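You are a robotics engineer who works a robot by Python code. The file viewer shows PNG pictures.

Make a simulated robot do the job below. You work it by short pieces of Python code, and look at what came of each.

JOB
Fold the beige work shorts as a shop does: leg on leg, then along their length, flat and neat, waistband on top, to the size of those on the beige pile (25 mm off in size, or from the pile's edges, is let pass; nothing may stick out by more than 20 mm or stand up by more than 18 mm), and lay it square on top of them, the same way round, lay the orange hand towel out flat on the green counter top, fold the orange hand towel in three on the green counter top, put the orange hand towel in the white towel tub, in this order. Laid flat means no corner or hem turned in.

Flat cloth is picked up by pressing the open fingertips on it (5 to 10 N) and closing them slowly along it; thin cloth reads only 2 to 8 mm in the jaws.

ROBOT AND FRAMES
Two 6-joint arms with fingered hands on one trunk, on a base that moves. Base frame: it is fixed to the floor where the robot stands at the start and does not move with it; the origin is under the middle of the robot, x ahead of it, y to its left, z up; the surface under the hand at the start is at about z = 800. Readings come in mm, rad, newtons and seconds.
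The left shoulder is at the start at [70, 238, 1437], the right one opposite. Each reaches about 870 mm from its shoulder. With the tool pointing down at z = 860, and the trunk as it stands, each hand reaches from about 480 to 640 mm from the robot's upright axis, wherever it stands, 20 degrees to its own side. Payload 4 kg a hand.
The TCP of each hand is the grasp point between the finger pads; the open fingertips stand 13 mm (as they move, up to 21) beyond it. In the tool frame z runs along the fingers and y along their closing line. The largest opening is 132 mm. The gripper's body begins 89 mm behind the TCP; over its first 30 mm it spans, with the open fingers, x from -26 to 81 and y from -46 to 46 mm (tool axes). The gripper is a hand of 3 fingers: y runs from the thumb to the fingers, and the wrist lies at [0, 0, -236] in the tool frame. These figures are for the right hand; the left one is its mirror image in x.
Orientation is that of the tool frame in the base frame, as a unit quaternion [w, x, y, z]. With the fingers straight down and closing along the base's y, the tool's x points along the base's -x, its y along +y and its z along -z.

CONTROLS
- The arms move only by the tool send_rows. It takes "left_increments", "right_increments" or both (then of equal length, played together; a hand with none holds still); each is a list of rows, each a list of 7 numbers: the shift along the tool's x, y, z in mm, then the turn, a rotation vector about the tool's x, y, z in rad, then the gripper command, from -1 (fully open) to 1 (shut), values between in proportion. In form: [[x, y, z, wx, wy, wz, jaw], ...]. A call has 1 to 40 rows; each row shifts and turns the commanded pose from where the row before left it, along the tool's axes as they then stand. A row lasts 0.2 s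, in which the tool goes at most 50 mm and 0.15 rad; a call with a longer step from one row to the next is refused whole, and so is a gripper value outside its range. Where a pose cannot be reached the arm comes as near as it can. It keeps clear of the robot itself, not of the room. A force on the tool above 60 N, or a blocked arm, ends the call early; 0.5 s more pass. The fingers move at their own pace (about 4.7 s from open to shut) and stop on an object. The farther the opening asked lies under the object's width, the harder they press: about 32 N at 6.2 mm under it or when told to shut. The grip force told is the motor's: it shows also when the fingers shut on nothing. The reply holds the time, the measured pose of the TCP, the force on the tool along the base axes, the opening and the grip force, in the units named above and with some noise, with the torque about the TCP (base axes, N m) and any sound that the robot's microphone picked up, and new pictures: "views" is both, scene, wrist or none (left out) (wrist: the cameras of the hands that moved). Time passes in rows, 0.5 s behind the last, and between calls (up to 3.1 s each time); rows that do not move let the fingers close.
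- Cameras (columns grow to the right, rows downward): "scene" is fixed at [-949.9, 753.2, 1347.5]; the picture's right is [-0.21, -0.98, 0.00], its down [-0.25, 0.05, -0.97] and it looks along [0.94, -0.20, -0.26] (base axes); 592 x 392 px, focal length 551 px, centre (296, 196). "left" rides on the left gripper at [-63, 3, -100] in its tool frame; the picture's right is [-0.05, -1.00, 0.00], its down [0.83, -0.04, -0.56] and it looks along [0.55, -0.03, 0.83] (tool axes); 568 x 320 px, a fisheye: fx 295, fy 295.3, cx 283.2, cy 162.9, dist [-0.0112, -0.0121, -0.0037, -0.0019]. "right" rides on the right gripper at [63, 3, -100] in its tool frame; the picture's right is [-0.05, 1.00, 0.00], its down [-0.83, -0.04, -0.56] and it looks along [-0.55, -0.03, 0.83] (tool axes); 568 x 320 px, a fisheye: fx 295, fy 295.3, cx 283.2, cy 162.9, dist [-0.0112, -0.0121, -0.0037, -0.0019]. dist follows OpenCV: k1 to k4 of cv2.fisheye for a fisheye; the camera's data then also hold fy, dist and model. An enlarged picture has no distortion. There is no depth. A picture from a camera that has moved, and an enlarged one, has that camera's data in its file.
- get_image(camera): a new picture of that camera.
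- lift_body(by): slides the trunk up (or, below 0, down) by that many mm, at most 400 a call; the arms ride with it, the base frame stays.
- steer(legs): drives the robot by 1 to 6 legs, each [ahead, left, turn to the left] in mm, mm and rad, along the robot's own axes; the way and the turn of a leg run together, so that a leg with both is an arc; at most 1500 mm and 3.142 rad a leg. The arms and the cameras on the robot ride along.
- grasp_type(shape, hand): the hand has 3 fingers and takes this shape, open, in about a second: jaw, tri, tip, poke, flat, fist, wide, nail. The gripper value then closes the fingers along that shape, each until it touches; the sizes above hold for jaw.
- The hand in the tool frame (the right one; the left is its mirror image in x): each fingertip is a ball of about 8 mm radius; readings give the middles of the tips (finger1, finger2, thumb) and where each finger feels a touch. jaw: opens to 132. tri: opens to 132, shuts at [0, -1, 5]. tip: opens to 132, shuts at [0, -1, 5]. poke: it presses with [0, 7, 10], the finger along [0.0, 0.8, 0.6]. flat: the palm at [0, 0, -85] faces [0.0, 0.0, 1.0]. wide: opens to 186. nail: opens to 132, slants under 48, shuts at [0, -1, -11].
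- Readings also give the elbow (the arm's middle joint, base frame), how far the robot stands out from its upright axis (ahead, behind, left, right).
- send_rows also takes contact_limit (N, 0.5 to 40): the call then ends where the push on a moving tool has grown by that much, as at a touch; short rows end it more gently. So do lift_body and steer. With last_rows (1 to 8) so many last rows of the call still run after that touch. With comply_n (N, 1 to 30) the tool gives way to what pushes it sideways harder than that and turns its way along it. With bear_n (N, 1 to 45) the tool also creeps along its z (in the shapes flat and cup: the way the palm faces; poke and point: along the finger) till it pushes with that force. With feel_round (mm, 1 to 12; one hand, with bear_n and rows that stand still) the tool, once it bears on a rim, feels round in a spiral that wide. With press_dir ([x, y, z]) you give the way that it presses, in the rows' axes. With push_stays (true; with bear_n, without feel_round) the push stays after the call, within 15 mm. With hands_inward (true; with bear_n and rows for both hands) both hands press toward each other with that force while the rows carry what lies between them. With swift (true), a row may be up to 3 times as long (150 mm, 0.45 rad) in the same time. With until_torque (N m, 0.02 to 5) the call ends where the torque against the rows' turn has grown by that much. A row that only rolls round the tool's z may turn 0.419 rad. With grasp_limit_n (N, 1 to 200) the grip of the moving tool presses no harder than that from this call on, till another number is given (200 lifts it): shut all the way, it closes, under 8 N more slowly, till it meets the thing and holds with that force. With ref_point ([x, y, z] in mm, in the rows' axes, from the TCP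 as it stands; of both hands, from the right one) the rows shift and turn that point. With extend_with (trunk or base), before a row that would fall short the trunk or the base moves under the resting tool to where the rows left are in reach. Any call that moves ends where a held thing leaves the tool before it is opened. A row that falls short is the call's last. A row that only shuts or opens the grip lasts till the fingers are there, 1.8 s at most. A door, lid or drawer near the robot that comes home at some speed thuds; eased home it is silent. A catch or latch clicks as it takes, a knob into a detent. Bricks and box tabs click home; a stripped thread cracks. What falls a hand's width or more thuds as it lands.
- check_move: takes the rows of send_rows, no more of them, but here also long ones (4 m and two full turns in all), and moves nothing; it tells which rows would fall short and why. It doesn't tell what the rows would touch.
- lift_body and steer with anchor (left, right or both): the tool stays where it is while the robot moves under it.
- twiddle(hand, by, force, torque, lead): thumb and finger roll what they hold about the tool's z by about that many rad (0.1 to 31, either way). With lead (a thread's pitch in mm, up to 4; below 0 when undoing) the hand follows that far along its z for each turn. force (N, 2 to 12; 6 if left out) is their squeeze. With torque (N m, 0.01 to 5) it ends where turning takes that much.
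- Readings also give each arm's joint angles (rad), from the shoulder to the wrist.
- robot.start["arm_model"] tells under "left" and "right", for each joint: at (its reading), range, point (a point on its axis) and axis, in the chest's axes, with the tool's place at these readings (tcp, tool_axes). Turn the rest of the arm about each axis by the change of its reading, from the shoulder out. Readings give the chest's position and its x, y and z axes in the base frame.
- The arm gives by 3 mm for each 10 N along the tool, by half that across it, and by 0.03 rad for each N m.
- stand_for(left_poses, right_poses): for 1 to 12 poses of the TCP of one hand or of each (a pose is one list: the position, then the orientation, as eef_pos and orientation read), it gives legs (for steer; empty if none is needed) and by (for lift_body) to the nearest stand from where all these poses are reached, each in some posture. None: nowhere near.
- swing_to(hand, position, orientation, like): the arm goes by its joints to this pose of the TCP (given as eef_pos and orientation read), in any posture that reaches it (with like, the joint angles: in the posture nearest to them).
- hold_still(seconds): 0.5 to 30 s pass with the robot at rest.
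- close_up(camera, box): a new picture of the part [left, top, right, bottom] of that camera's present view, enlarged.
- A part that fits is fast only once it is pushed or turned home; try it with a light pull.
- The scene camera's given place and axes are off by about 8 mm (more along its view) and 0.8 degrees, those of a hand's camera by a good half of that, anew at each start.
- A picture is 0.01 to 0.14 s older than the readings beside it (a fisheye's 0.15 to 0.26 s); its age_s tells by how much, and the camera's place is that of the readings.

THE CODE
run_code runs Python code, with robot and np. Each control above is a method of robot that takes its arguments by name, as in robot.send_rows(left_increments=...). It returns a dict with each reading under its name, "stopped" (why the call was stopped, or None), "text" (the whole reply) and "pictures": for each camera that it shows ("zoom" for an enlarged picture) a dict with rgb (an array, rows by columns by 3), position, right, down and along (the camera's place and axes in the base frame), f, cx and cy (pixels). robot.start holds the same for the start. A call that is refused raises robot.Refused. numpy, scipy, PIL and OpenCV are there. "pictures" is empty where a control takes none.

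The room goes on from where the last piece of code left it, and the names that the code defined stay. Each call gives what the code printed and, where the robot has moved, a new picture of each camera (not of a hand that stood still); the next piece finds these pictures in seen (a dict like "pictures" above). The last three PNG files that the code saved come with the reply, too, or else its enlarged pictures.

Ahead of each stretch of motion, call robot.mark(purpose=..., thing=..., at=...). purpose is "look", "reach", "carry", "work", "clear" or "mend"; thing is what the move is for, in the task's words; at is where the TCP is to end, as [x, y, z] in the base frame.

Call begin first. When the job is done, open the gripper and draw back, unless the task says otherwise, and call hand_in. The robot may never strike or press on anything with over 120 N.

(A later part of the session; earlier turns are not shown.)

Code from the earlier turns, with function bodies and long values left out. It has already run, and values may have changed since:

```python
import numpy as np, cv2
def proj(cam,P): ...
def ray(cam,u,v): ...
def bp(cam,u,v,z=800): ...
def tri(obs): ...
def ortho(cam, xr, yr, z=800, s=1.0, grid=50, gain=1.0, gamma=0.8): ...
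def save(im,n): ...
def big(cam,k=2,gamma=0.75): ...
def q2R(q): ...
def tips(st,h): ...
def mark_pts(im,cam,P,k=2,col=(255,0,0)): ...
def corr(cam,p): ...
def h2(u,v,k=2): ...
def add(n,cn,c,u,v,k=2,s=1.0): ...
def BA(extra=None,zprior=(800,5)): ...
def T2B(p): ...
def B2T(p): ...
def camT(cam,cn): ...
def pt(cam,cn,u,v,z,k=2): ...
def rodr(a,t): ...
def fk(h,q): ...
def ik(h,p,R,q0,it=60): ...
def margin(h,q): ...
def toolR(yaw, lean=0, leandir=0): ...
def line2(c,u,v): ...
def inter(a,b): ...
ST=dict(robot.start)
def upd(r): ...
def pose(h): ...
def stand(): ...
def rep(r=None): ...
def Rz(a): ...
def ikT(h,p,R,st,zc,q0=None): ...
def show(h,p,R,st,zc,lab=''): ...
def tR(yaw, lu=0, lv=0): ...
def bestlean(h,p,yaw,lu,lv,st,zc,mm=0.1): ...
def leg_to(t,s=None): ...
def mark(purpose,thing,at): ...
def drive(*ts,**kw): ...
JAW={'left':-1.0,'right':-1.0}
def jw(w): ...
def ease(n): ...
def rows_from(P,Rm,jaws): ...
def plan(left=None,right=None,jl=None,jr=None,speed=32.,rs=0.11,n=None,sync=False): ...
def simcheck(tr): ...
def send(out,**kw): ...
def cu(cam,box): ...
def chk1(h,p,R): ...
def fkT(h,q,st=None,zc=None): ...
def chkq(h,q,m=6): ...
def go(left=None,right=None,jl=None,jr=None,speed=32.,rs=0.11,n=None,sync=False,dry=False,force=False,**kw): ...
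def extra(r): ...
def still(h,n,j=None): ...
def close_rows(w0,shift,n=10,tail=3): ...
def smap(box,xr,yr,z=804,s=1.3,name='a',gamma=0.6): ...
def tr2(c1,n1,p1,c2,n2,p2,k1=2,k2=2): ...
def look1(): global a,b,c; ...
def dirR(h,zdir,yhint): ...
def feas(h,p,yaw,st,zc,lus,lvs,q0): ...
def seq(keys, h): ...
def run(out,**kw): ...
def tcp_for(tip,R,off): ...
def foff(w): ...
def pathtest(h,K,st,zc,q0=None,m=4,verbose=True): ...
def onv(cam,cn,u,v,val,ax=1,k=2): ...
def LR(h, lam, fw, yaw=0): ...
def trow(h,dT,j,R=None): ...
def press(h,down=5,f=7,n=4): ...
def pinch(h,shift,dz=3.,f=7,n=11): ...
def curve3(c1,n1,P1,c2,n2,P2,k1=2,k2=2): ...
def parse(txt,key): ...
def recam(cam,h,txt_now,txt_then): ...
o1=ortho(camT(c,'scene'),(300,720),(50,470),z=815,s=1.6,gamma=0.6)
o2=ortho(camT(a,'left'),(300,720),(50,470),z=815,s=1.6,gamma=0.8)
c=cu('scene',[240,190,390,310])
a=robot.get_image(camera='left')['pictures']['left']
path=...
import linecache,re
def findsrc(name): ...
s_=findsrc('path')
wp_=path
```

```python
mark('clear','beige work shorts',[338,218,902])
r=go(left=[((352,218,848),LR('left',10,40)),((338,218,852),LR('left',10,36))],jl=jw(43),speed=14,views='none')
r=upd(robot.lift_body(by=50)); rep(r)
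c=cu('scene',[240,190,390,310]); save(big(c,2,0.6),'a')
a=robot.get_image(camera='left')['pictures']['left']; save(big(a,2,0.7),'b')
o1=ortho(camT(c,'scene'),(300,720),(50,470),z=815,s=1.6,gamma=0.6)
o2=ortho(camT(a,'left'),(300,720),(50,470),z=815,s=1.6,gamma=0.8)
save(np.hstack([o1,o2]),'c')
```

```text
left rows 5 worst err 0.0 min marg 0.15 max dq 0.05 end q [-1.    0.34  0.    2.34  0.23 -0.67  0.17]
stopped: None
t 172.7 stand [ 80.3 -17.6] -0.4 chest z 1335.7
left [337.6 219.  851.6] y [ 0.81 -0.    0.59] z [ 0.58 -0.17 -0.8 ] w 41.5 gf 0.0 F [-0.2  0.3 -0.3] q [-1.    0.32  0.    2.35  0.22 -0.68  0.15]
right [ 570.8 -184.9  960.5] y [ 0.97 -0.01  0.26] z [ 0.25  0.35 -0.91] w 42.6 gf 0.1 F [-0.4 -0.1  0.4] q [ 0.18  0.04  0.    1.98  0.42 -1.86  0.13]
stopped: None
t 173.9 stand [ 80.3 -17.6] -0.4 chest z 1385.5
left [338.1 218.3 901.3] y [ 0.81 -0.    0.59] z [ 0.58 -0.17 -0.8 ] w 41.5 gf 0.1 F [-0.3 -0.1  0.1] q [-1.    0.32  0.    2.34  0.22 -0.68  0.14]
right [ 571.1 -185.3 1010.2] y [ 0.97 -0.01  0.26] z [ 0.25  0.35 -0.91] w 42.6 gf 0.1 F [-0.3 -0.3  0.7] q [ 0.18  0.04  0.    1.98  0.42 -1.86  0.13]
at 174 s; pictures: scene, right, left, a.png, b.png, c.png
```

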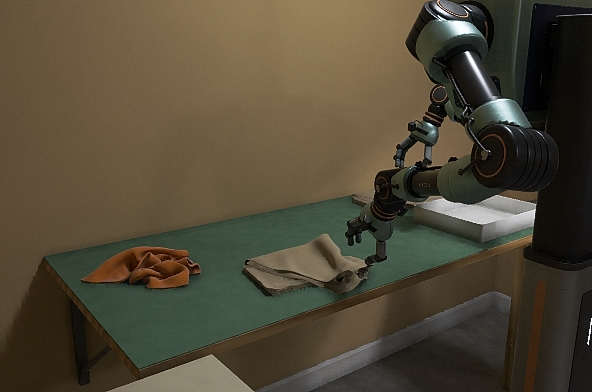

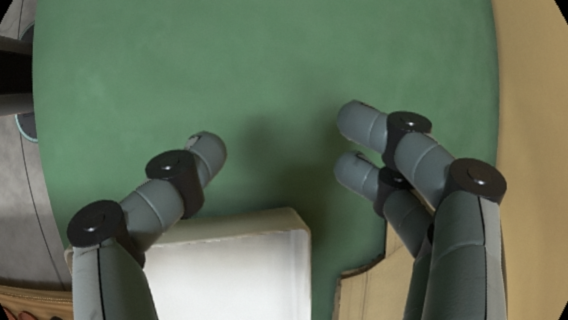

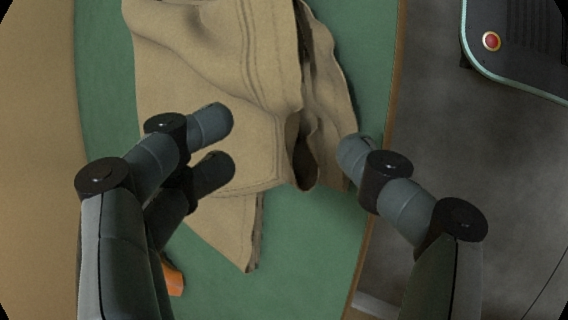

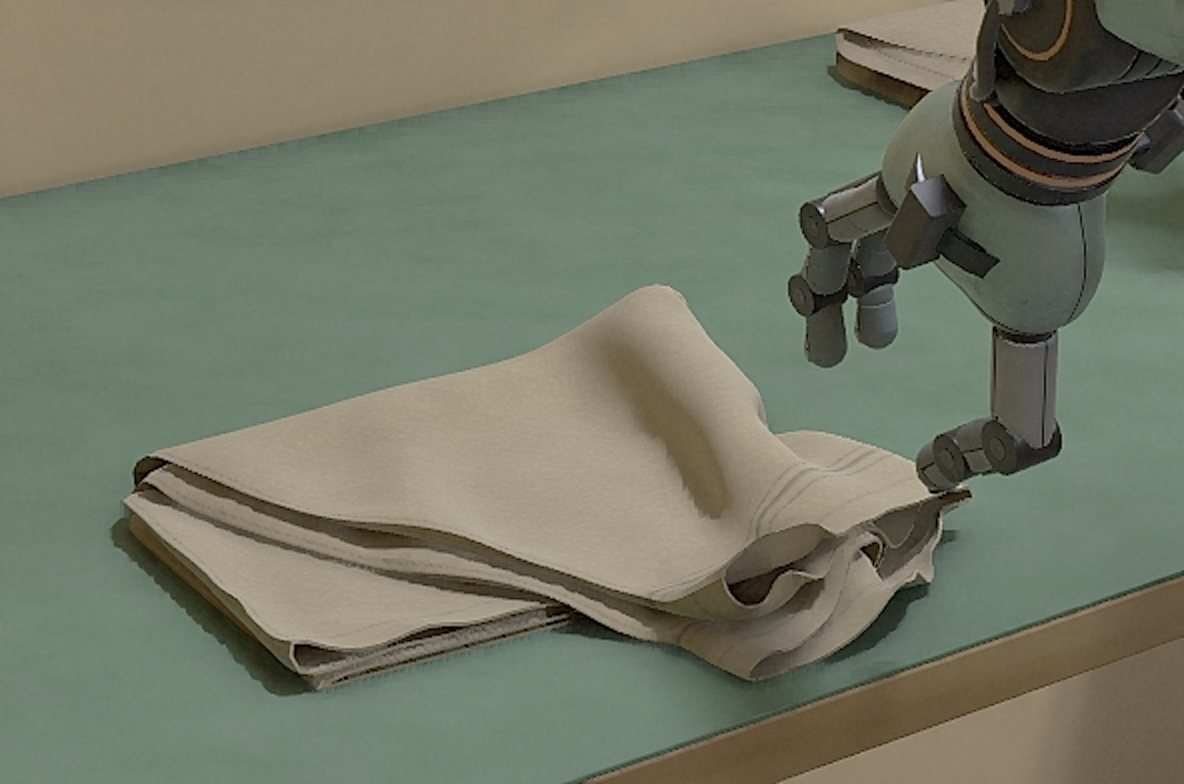

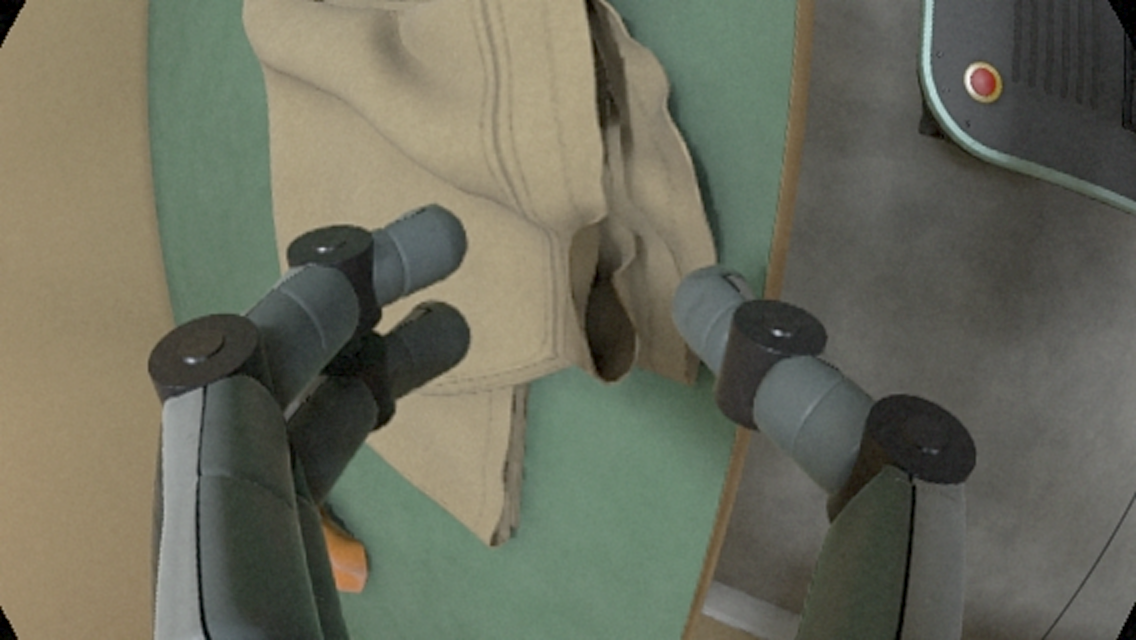

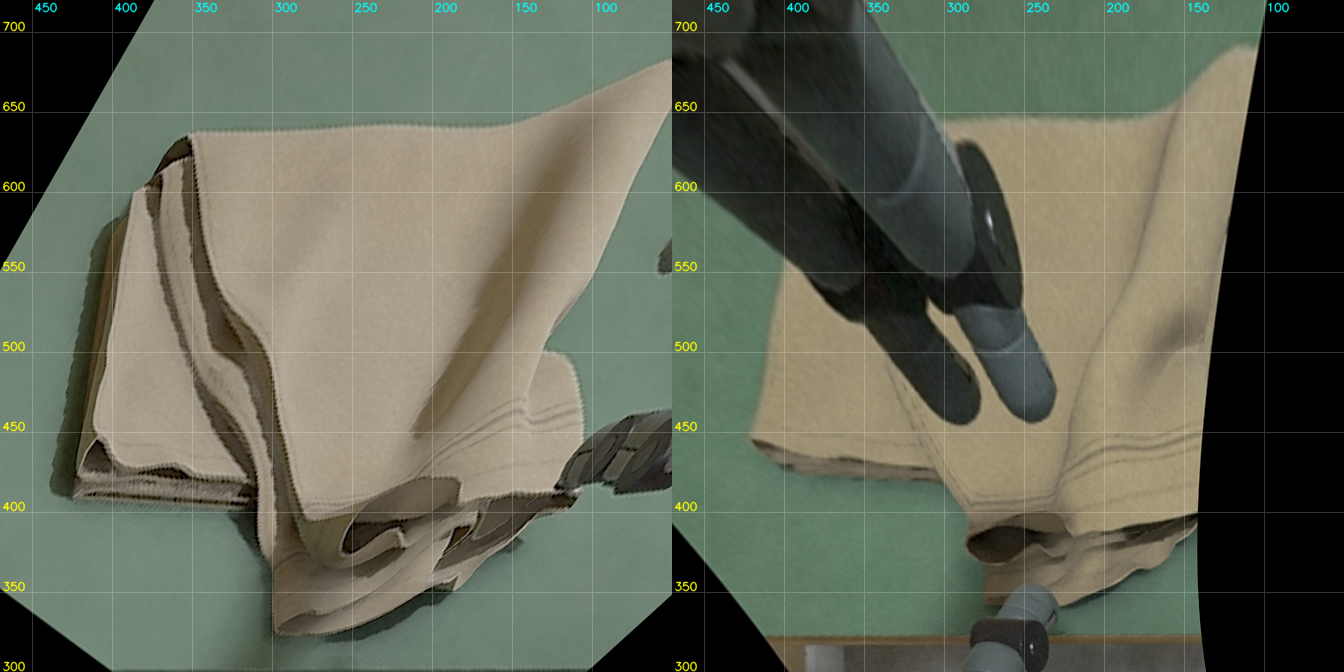

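```python
S=[70,235,0]
for p,R in [((470,0,925),LR('right',50,10)),((390,100,825),LR('right',40,20)),((350,100,825),LR('right',40,20)),((625,140,825),LR('right',30,10))]:
    try: print(p, pathtest('right',[(p,R)],S,1385))
    except Exception as e: print(e)
print(findsrc('pathtest')[-1][1]); print(findsrc('ikT')[-1][1]); print(findsrc('show')[-1][1]); print(findsrc('tr2')[-1][1]); print(findsrc('tcp_for')[-1][1]); print(findsrc('foff')[-1][1]);print(findsrc('trow')[-1][1]); print(findsrc('curve3')[-1][1]); print(findsrc('onv')[-1][1]); print(findsrc('smap')[-1][1])
```

```text
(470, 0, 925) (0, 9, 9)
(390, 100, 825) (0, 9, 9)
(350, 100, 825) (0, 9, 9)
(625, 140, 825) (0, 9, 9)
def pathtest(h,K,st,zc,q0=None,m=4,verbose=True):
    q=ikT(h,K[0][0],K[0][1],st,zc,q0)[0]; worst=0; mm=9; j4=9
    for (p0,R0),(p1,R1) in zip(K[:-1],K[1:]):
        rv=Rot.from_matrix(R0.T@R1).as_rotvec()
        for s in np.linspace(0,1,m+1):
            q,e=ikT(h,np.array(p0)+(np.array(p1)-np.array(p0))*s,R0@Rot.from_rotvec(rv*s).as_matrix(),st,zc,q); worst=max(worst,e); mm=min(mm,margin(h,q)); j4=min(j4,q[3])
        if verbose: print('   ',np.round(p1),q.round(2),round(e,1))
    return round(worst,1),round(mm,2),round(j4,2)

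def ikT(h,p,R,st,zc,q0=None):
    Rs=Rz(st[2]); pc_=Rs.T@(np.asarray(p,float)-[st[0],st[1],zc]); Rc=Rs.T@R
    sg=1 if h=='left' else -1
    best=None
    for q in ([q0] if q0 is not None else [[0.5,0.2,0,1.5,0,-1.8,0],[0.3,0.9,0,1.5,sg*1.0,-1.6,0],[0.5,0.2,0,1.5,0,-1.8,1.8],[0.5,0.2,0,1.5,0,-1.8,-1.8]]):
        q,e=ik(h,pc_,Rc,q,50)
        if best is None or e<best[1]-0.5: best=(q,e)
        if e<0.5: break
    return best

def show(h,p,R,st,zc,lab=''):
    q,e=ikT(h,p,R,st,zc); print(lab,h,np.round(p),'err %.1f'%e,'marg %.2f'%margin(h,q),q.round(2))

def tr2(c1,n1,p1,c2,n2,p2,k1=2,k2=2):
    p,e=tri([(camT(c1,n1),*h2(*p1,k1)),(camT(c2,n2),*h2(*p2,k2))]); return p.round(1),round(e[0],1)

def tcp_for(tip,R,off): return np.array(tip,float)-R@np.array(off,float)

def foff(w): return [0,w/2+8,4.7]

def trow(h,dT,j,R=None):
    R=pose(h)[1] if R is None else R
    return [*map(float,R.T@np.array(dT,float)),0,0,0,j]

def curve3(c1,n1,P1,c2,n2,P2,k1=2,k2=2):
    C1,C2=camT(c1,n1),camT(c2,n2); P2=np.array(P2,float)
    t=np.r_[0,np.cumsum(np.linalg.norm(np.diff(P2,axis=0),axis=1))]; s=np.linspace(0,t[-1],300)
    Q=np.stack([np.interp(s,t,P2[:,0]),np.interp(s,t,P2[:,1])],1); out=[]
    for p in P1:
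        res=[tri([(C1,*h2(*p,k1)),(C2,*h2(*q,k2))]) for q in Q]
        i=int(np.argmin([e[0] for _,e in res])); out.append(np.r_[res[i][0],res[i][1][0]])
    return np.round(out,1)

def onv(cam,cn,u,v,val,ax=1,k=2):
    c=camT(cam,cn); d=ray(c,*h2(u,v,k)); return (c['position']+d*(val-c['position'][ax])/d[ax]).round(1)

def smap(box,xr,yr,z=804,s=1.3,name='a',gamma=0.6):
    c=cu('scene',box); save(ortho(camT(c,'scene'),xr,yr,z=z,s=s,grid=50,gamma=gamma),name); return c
at 174 s; pictures: none, as the robot has not moved
```

```python
for p,R in [((470,0,925),LR('right',50,10)),((390,100,825),LR('right',40,20)),((350,100,825),LR('right',40,20)),((350,100,825),LR('right',55,20)),((625,140,825),LR('right',30,10))]:
    show('right',p,R,S,1385)
for p,R in [((450,370,825),LR('left',20,15)),((350,280,825),LR('left',35,20)),((625,335,825),LR('left',30,10))]:
    show('left',p,R,S,1385)
mark('reach','beige work shorts',[470,0,925])
r=drive(S)
r=go(right=[((470,0,925),LR('right',50,10))],views='none')
b=robot.get_image(camera='right')['pictures']['right']; save(big(b,2,0.8),'b')
c=cu('scene',[240,190,390,310]); save(big(c,2,0.6),'a')
```

```text
right [470   0 925] err 0.0 marg 0.63 [-0.14  0.59  0.    1.67  1.47 -1.38 -0.14]
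 right [390 100 825] err 0.0 marg 0.33 [-0.46  0.18  0.    1.82  0.94 -1.12 -0.34]
 right [350 100 825] err 0.0 marg 0.34 [-0.58  0.19  0.    1.89  0.96 -1.07 -0.37]
 right [350 100 825] err 0.0 marg 0.43 [-0.48  0.28  0.    1.66  1.37 -1.15 -0.62]
 right [625 140 825] err 0.0 marg 0.10 [ 0.37 -0.05  0.    1.06  0.49 -1.29 -0.14]
 left [450 370 825] err 0.0 marg 0.07 [-0.28 -0.08  0.    1.85  0.29 -1.33 -0.11]
 left [350 280 825] err 43.4 marg 0.00 [-0.6  -0.15  0.    1.94  0.51 -1.15 -0.44]
 left [625 335 825] err 0.0 marg 0.11 [ 0.37 -0.04  0.    1.07  0.51 -1.3  -0.14]
stopped: None
t 176.3 stand [ 68.6 233.8] -0.2 chest z 1385.5
left [326.5 467.7 902. ] y [0.81 0.   0.59] z [ 0.58 -0.17 -0.8 ] w 41.5 gf 0.1 F [-0.5  0.2 -0.4] q [-1.    0.32  0.    2.35  0.22 -0.68  0.15]
right [ 561.2   65.5 1010.4] y [ 0.97 -0.    0.26] z [ 0.25  0.34 -0.91] w 42.6 gf 0.1 F [-0.6 -0.4  0.2] q [ 0.18  0.04  0.    1.98  0.41 -1.86  0.13]
right rows 6 worst err 0.0 min marg 0.15 max dq 0.27 end q [-0.13  0.57  0.    1.66  1.45 -1.39 -0.14]
stopped: None
t 178.3 stand [ 68.6 233.8] -0.2 chest z 1385.5
left [326.3 466.8 902.3] y [0.81 0.   0.59] z [ 0.58 -0.17 -0.8 ] w 41.5 gf 0.0 F [-0.5  0.2  0.4] q [-1.    0.32  0.    2.35  0.22 -0.68  0.15]
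right [469.9  -0.6 924.7] y [ 0.98 -0.    0.17] z [ 0.11  0.76 -0.63] w 42.6 gf 0.0 F [-0.2 -0.4  0.9] q [-0.14  0.58  0.    1.68  1.46 -1.38 -0.14]
at 178 s; pictures: scene, right, left, b.png, a.png
```

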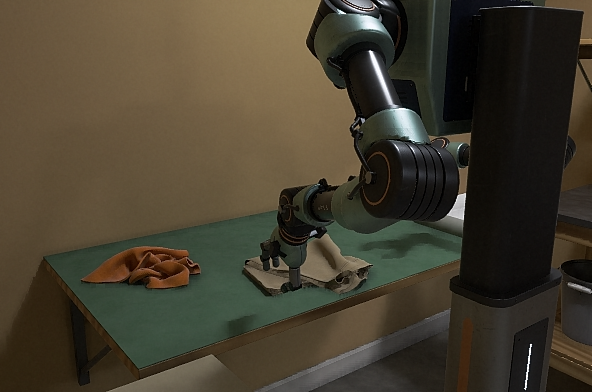

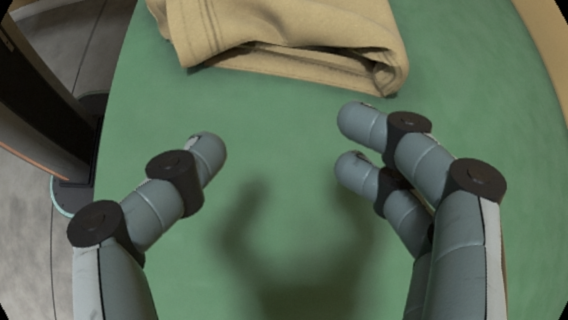

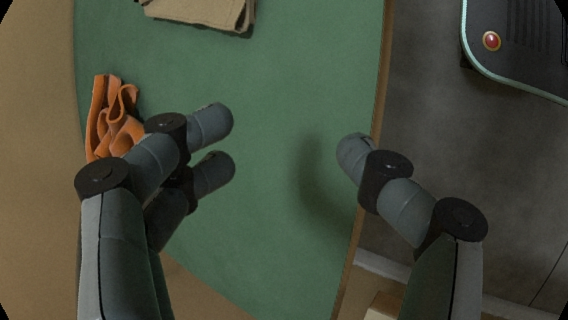

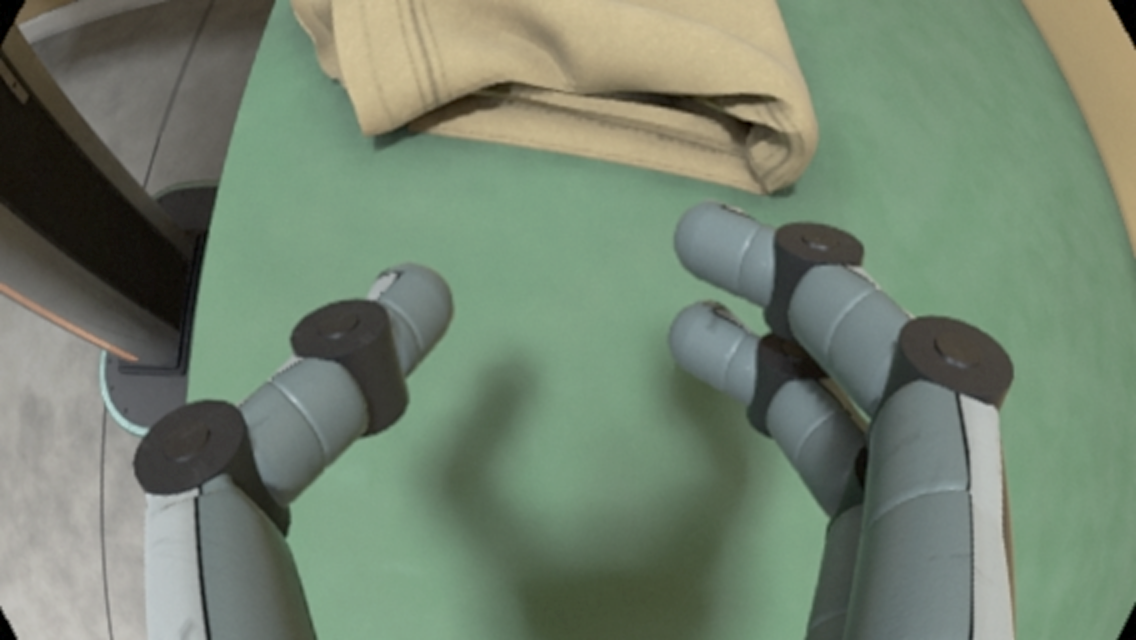

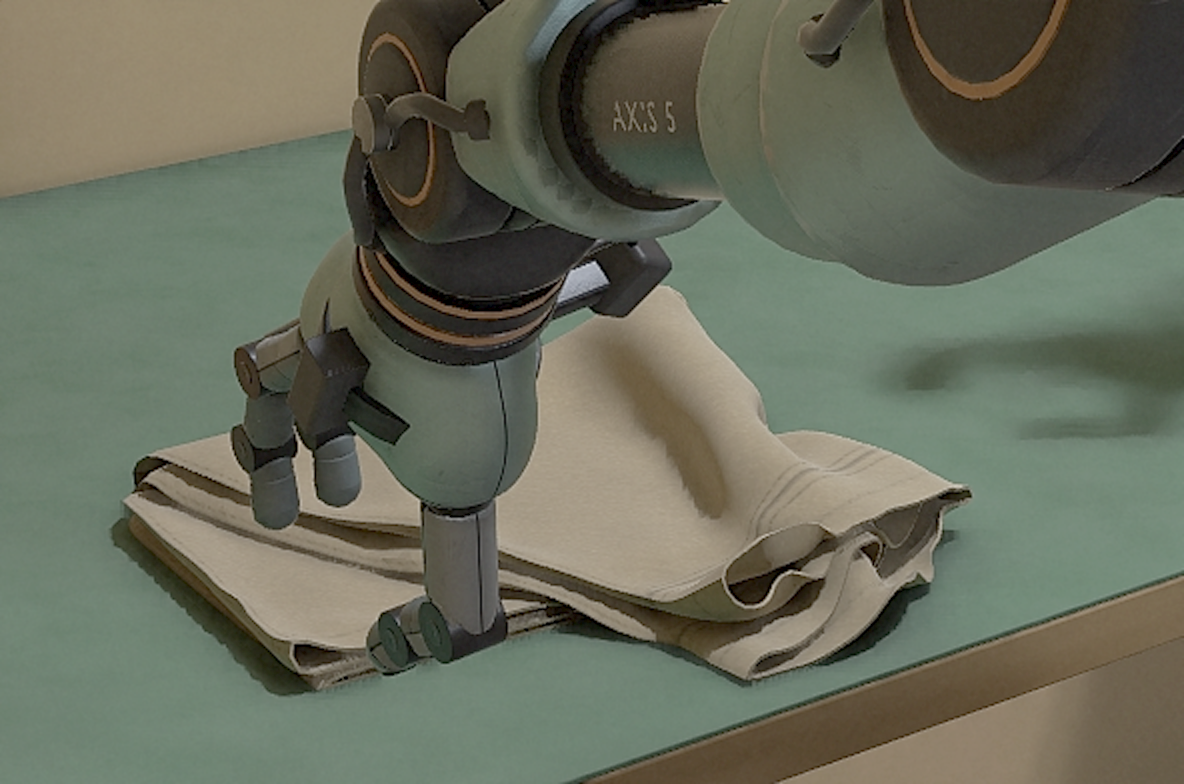

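```python
b2=cu('right',[140,0,420,140]); save(big(b2,2,0.8),'b')
print('waist corner',tr2(b,'right',(368,135),c,'scene',(968,492)))
print('arch',tr2(b,'right',(490,85),c,'scene',(800,432)))
print('kink',tr2(b,'right',(575,92),c,'scene',(765,420)))
print('hump',tr2(b,'right',(790,90),c,'scene',(670,287)))
for p in [(420,132),(600,158),(765,193),(800,180)]: print(p,pt(b,'right',*p,802))
```

```text
waist corner (array([401.2, 117.2, 818.3]), 0.3)
arch (array([460.4, 145. , 827.7]), 7.6)
kink (array([495. , 140.2, 824.4]), 1.6)
hump (array([581.1, 123.4, 858.6]), 2.5)
(420, 132) [422.3 129.6 802. ]
(600, 158) [508.2 117.2 802. ]
(765, 193) [592.6 104.3 802. ]
(800, 180) [616.  114.5 802. ]
at 178 s; pictures: b.png
```

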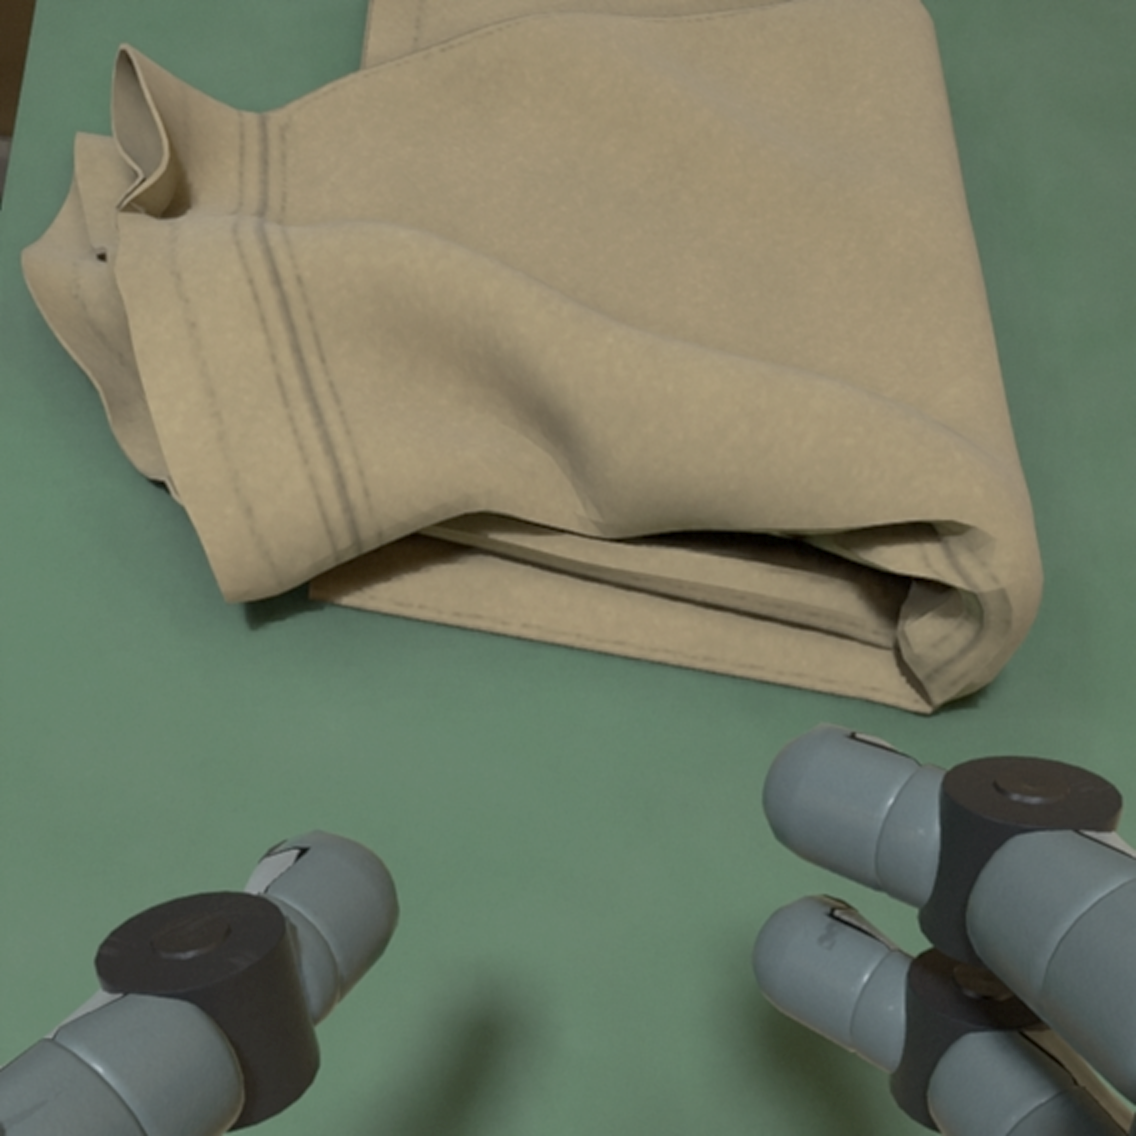

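```python
R1=LR('right',36,-5); off2=[-12,42.6/2+8,4.7]
pA=tcp_for([410,133,838],R1,off2); pB=tcp_for([360,112,816],R1,off2)
print(pA,pB); show('right',pA,R1,stand(),1385); show('right',pB,R1,stand(),1385)
mark('reach','beige work shorts',pA)
r=go(right=[(pA+[8,-22,32],R1),(pA,R1)],speed=26,views='none')
print([B2T(np.array(t)).round(1) for t in tips(ST,'right')] if not isinstance(tips(ST,'right'),dict) else {k:B2T(np.array(t)).round(1) for k,t in tips(ST,'right').items()})
b=robot.get_image(camera='right')['pictures']['right']; save(big(b,2,0.8),'b')
c=cu('scene',[290,215,400,305]); save(big(c,2,0.6),'a')
```

```text
[381.758 139.946 851.368] [331.758 118.946 829.368]
 right [382. 140. 851.] err 0.0 marg 0.12 [-0.26 -0.03  0.    1.84  0.6  -1.66  0.05]
 right [332. 119. 829.] err 0.0 marg 0.20 [-0.4   0.05  0.    1.88  0.68 -1.56  0.01]
right rows 11 worst err 0.0 min marg 0.12 max dq 0.13 end q [-0.26 -0.03  0.    1.84  0.6  -1.66  0.05]
stopped: None
t 181.3 stand [ 68.6 233.8] -0.2 chest z 1385.5
left [326.1 467.4 902.2] y [0.81 0.   0.59] z [ 0.58 -0.17 -0.8 ] w 41.5 gf 0.1 F [-0.5  0.3  0.3] q [-1.    0.32  0.    2.35  0.22 -0.68  0.15]
right [381.6 140.5 852. ] y [ 1.    0.   -0.09] z [-0.07  0.59 -0.81] w 42.6 gf 0.1 F [-0.2 -0.8  1.2] q [-0.26 -0.03  0.    1.85  0.6  -1.66  0.05]
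[array([412.1, 153.1, 852.3]), array([410.5, 134.2, 837.2]), array([350.4, 143.2, 852.2])]
at 181 s; pictures: scene, right, b.png, a.png
```

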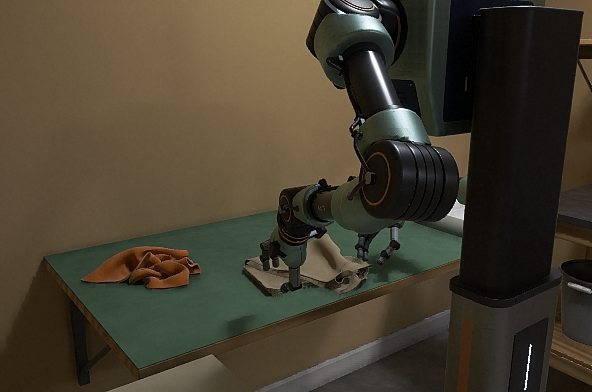

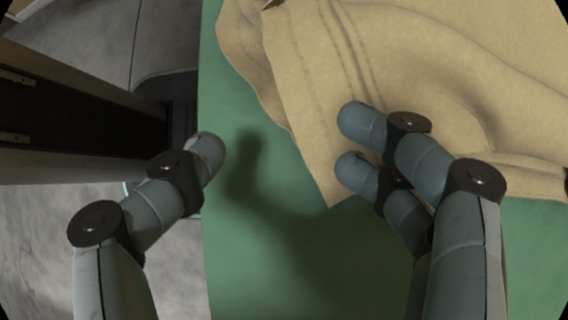

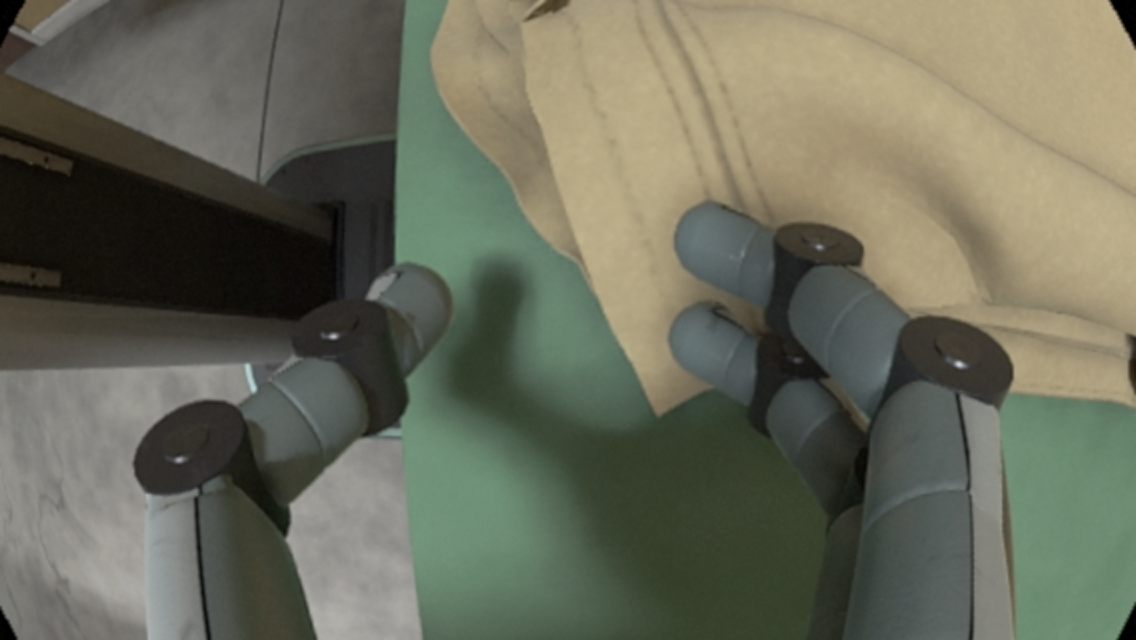

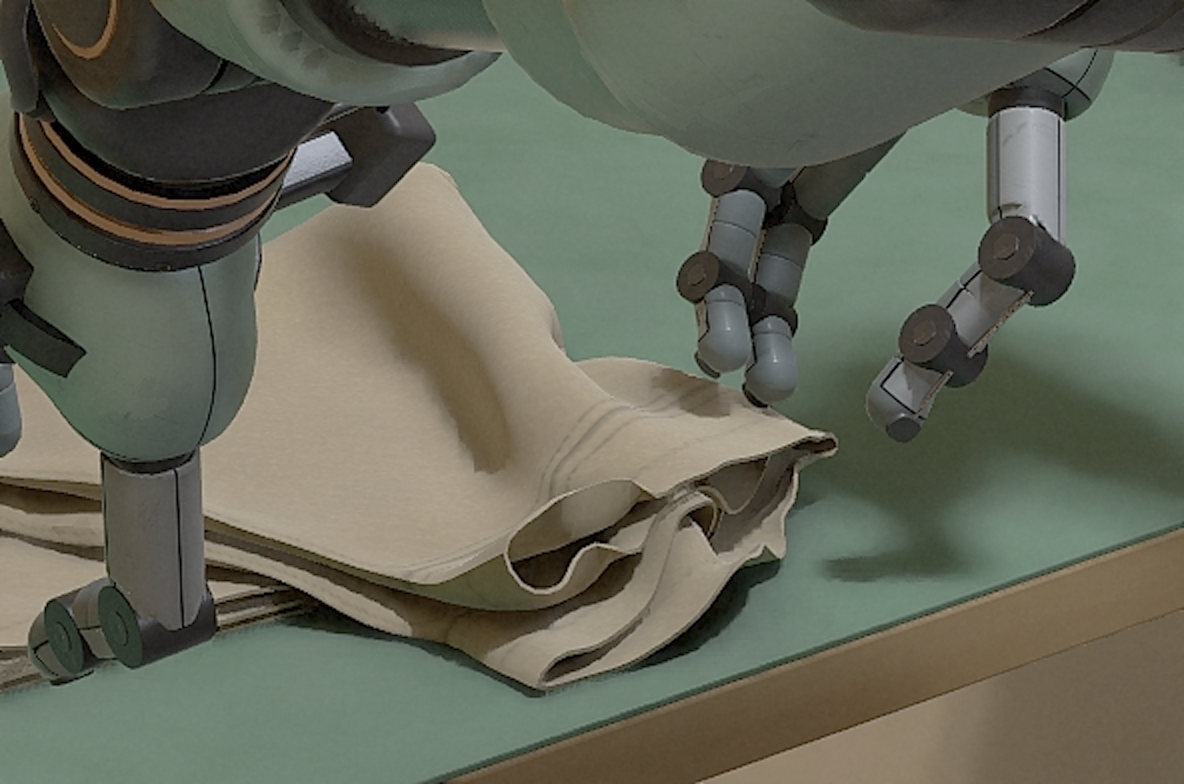

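```python
h='right'; R=pose(h)[1]; pd=[float(x) for x in R.T@np.array([0,0,-1.])]
mark('work','beige work shorts',[334,120,828])
r=go(right=[(pose(h)[0]+[-1,0,-20],None)],speed=8,views='none')
rows=still(h,3)+[trow(h,np.array([-47,-19,0])/10,JAW[h]) for i in range(10)]
r=send({h:rows},bear_n=3,press_dir=pd,views='none'); rep(r)
print([B2T(np.array(t)).round(1) for t in tips(ST,'right')])
b=robot.get_image(camera='right')['pictures']['right']; save(big(b,2,0.8),'b')
c=cu('scene',[270,210,410,310]); save(big(c,2,0.6),'a')
```

```text
right rows 4 worst err 0.0 min marg 0.12 max dq 0.02 end q [-0.25 -0.03  0.    1.77  0.6  -1.61  0.01]
stopped: None
t 182.5 stand [ 68.6 233.8] -0.2 chest z 1385.5
left [326.1 467.5 902.2] y [0.81 0.   0.59] z [ 0.58 -0.17 -0.8 ] w 41.5 gf 0.1 F [-0.4  0.3  0.4] q [-1.    0.32  0.    2.35  0.22 -0.68  0.15]
right [380.8 139.7 832.5] y [ 1.   -0.   -0.08] z [-0.07  0.59 -0.81] w 42.6 gf 0.0 F [-0.4 -0.4  1.5] q [-0.26 -0.03  0.    1.78  0.6  -1.61  0.01]
stopped: None
t 185.6 stand [ 68.6 233.8] -0.2 chest z 1385.5
left [325.8 467.3 902.4] y [0.81 0.   0.59] z [ 0.58 -0.17 -0.8 ] w 41.5 gf 0.0 F [-0.4  0.1  0.3] q [-1.    0.32  0.    2.35  0.22 -0.68  0.15]
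right [333.3 120.4 828.2] y [ 1.    0.   -0.08] z [-0.07  0.59 -0.81] w 43.5 gf 0.2 F [-0.4 -0.5  0.9] q [-0.4   0.05  0.    1.87  0.67 -1.55  0.  ]
[array([363.8, 133.1, 828.5]), array([362.6, 114. , 814. ]), array([302.1, 123.1, 828.3])]
at 186 s; pictures: scene, right, b.png, a.png
```

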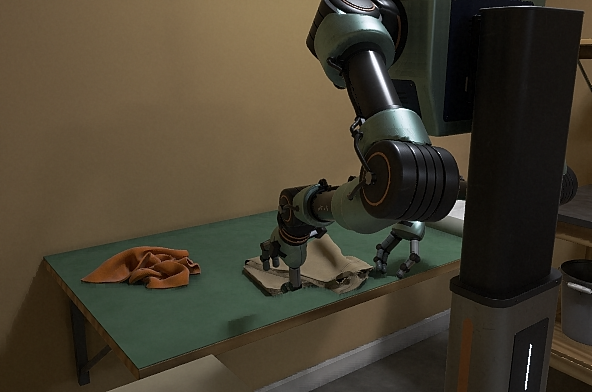

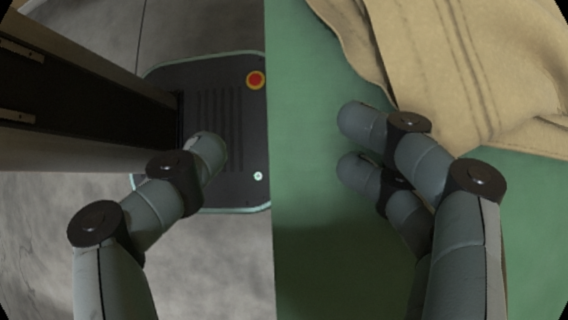

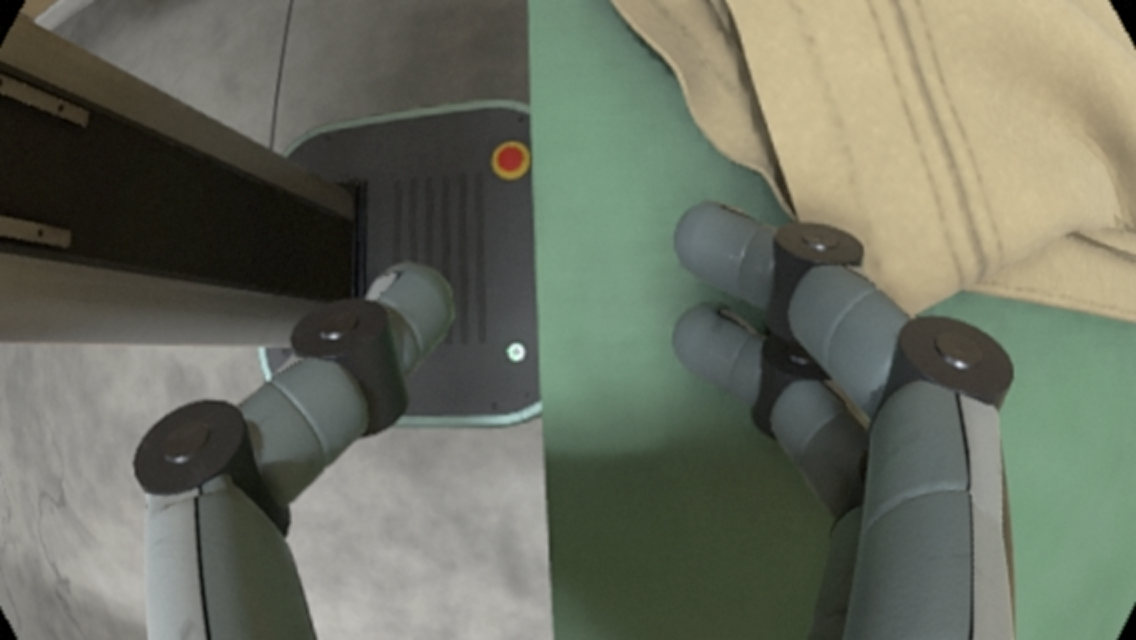

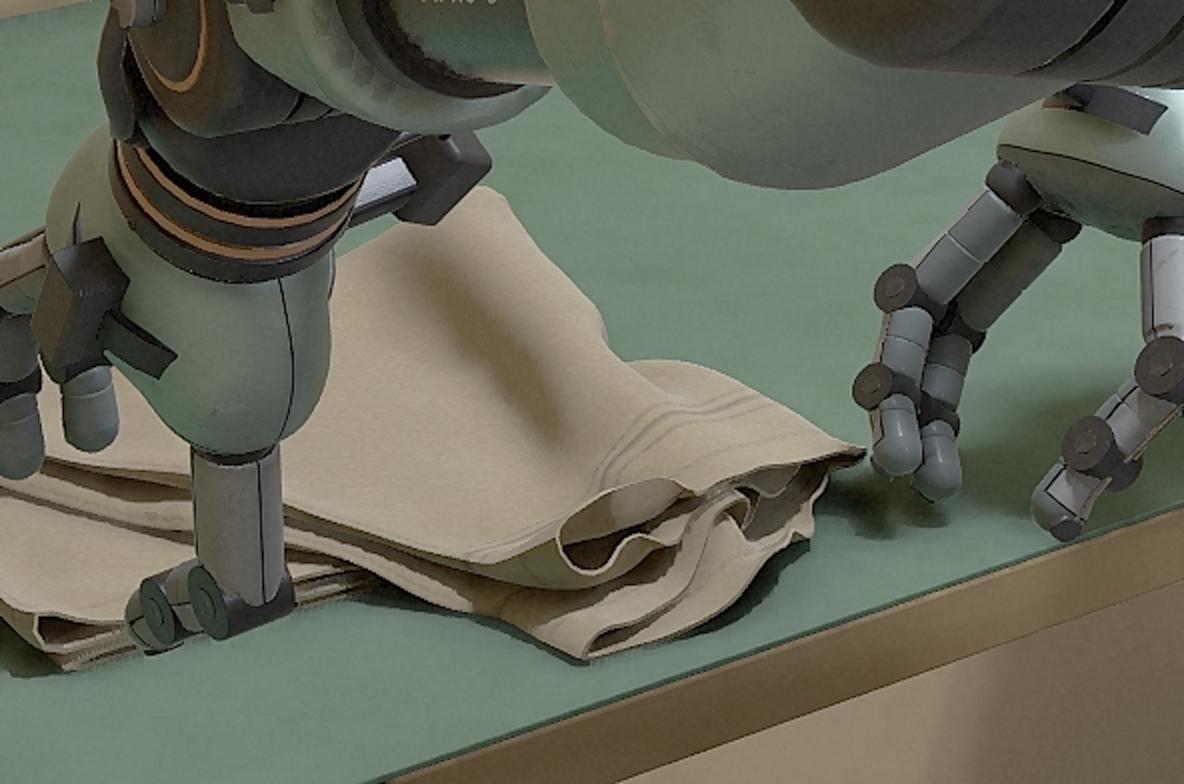

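```python
mark('mend','beige work shorts',[384,141,828])
r=go(right=[((345,124,850),None),((376,138,853),None),((384,141,842),None),((384,141,829),None)],speed=16,views='none')
r=send({h:[trow(h,[0,0,-2],JAW[h])]+still(h,6)},bear_n=5,press_dir=pd,views='none'); rep(r); extra(r)
print([B2T(np.array(t)).round(1) for t in tips(ST,'right')])
b=robot.get_image(camera='right')['pictures']['right']; save(big(b,2,0.8),'b')
c=cu('scene',[270,210,410,310]); save(big(c,2,0.6),'a')
```

```text
right rows 9 worst err 0.0 min marg 0.12 max dq 0.05 end q [-0.24 -0.03  0.    1.75  0.6  -1.6   0.01]
stopped: None
t 187.9 stand [ 68.6 233.8] -0.2 chest z 1385.5
left [326.  467.5 902.2] y [0.81 0.   0.59] z [ 0.58 -0.17 -0.8 ] w 41.5 gf 0.0 F [-0.5  0.3  0. ] q [-1.    0.32  0.    2.35  0.22 -0.68  0.15]
right [384.5 140.8 829. ] y [ 1.    0.   -0.08] z [-0.07  0.59 -0.81] w 43.2 gf 0.0 F [-0.3  0.   2.4] q [-0.25 -0.03  0.    1.76  0.6  -1.6   0.01]
stopped: None
t 189.6 stand [ 68.6 233.8] -0.2 chest z 1385.5
left [325.9 467.5 902.3] y [0.81 0.   0.59] z [ 0.58 -0.17 -0.8 ] w 41.5 gf 0.0 F [-0.5  0.1  0.3] q [-1.    0.32  0.    2.35  0.22 -0.68  0.15]
right [384.9 141.2 827.8] y [ 1.    0.   -0.08] z [-0.07  0.59 -0.81] w 42.6 gf 0.1 F [-0.5 -0.4  5.2] q [-0.25 -0.03  0.    1.76  0.6  -1.59  0.  ]
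  >> left_mean force: [-0.44, 0.01, 0.26]
  >> right_mean force: [-0.27, -0.41, 4.79]
[array([415.4, 153.8, 828.2]), array([412.7, 134.8, 814.7]), array([353.7, 143.9, 827.8])]
at 190 s; pictures: scene, right, b.png, a.png
```

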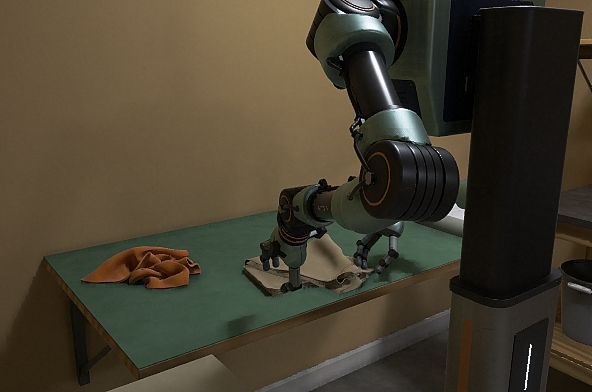

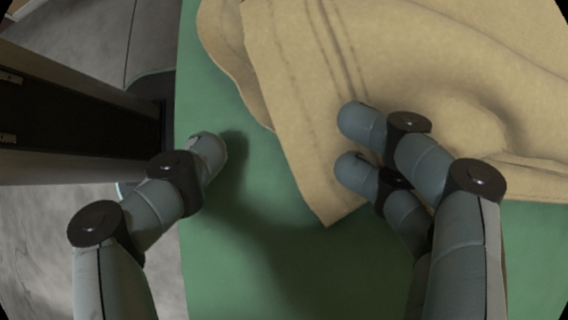

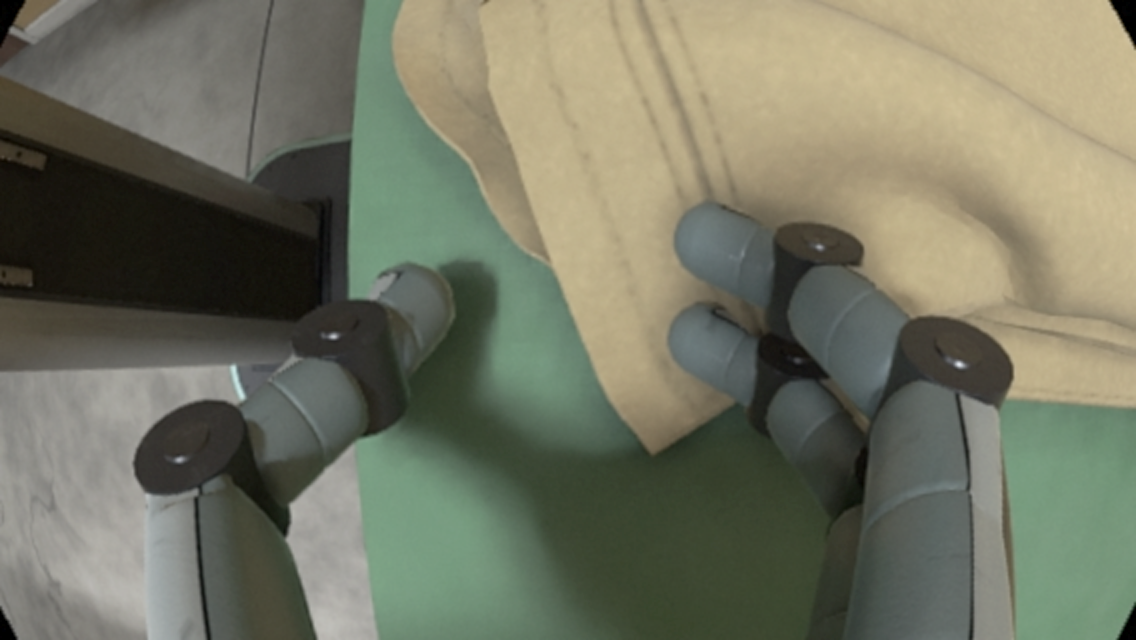

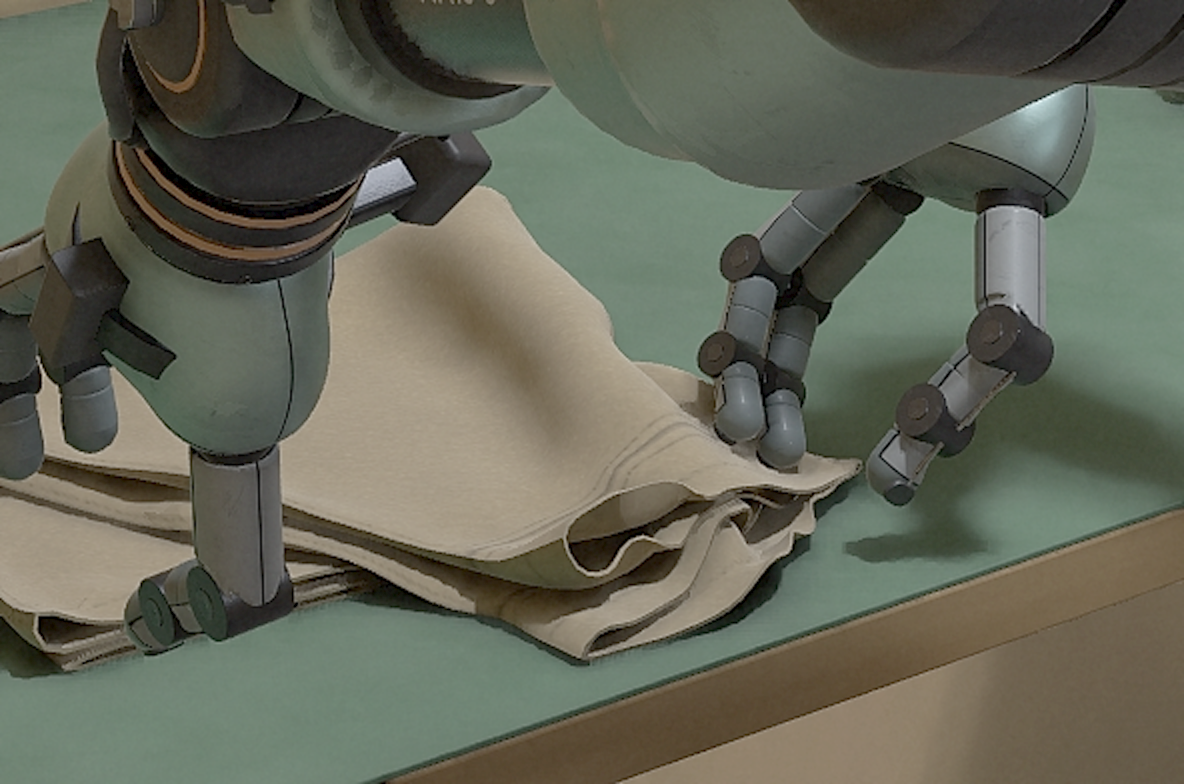

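```python
mark('work','beige work shorts',[360,131,827])
rows=[trow(h,np.array([-24,-10,0])/7,JAW[h]) for i in range(7)]
r=send({h:rows},bear_n=6,press_dir=pd,views='none'); rep(r)
print([B2T(np.array(t)).round(1) for t in tips(ST,'right')])
b=robot.get_image(camera='right')['pictures']['right']; save(big(b,2,0.8),'b')
c=cu('scene',[270,210,410,310]); save(big(c,2,0.6),'a')
```

```text
stopped: None
t 191.6 stand [ 68.6 233.8] -0.2 chest z 1385.5
left [326.  467.4 902.3] y [0.81 0.   0.59] z [ 0.58 -0.17 -0.8 ] w 41.5 gf 0.0 F [-0.5  0.3  0.2] q [-1.    0.32  0.    2.35  0.22 -0.68  0.15]
right [361.2 130.8 826.4] y [ 1.    0.   -0.08] z [-0.07  0.59 -0.8 ] w 43.2 gf 0.0 F [ 1.  -0.2  4.5] q [-0.32  0.    0.    1.81  0.64 -1.57 -0.  ]
[array([391.7, 143.6, 826.8]), array([390.2, 124.7, 812.6]), array([330. , 133.5, 826.4])]
at 192 s; pictures: scene, right, b.png, a.png
```

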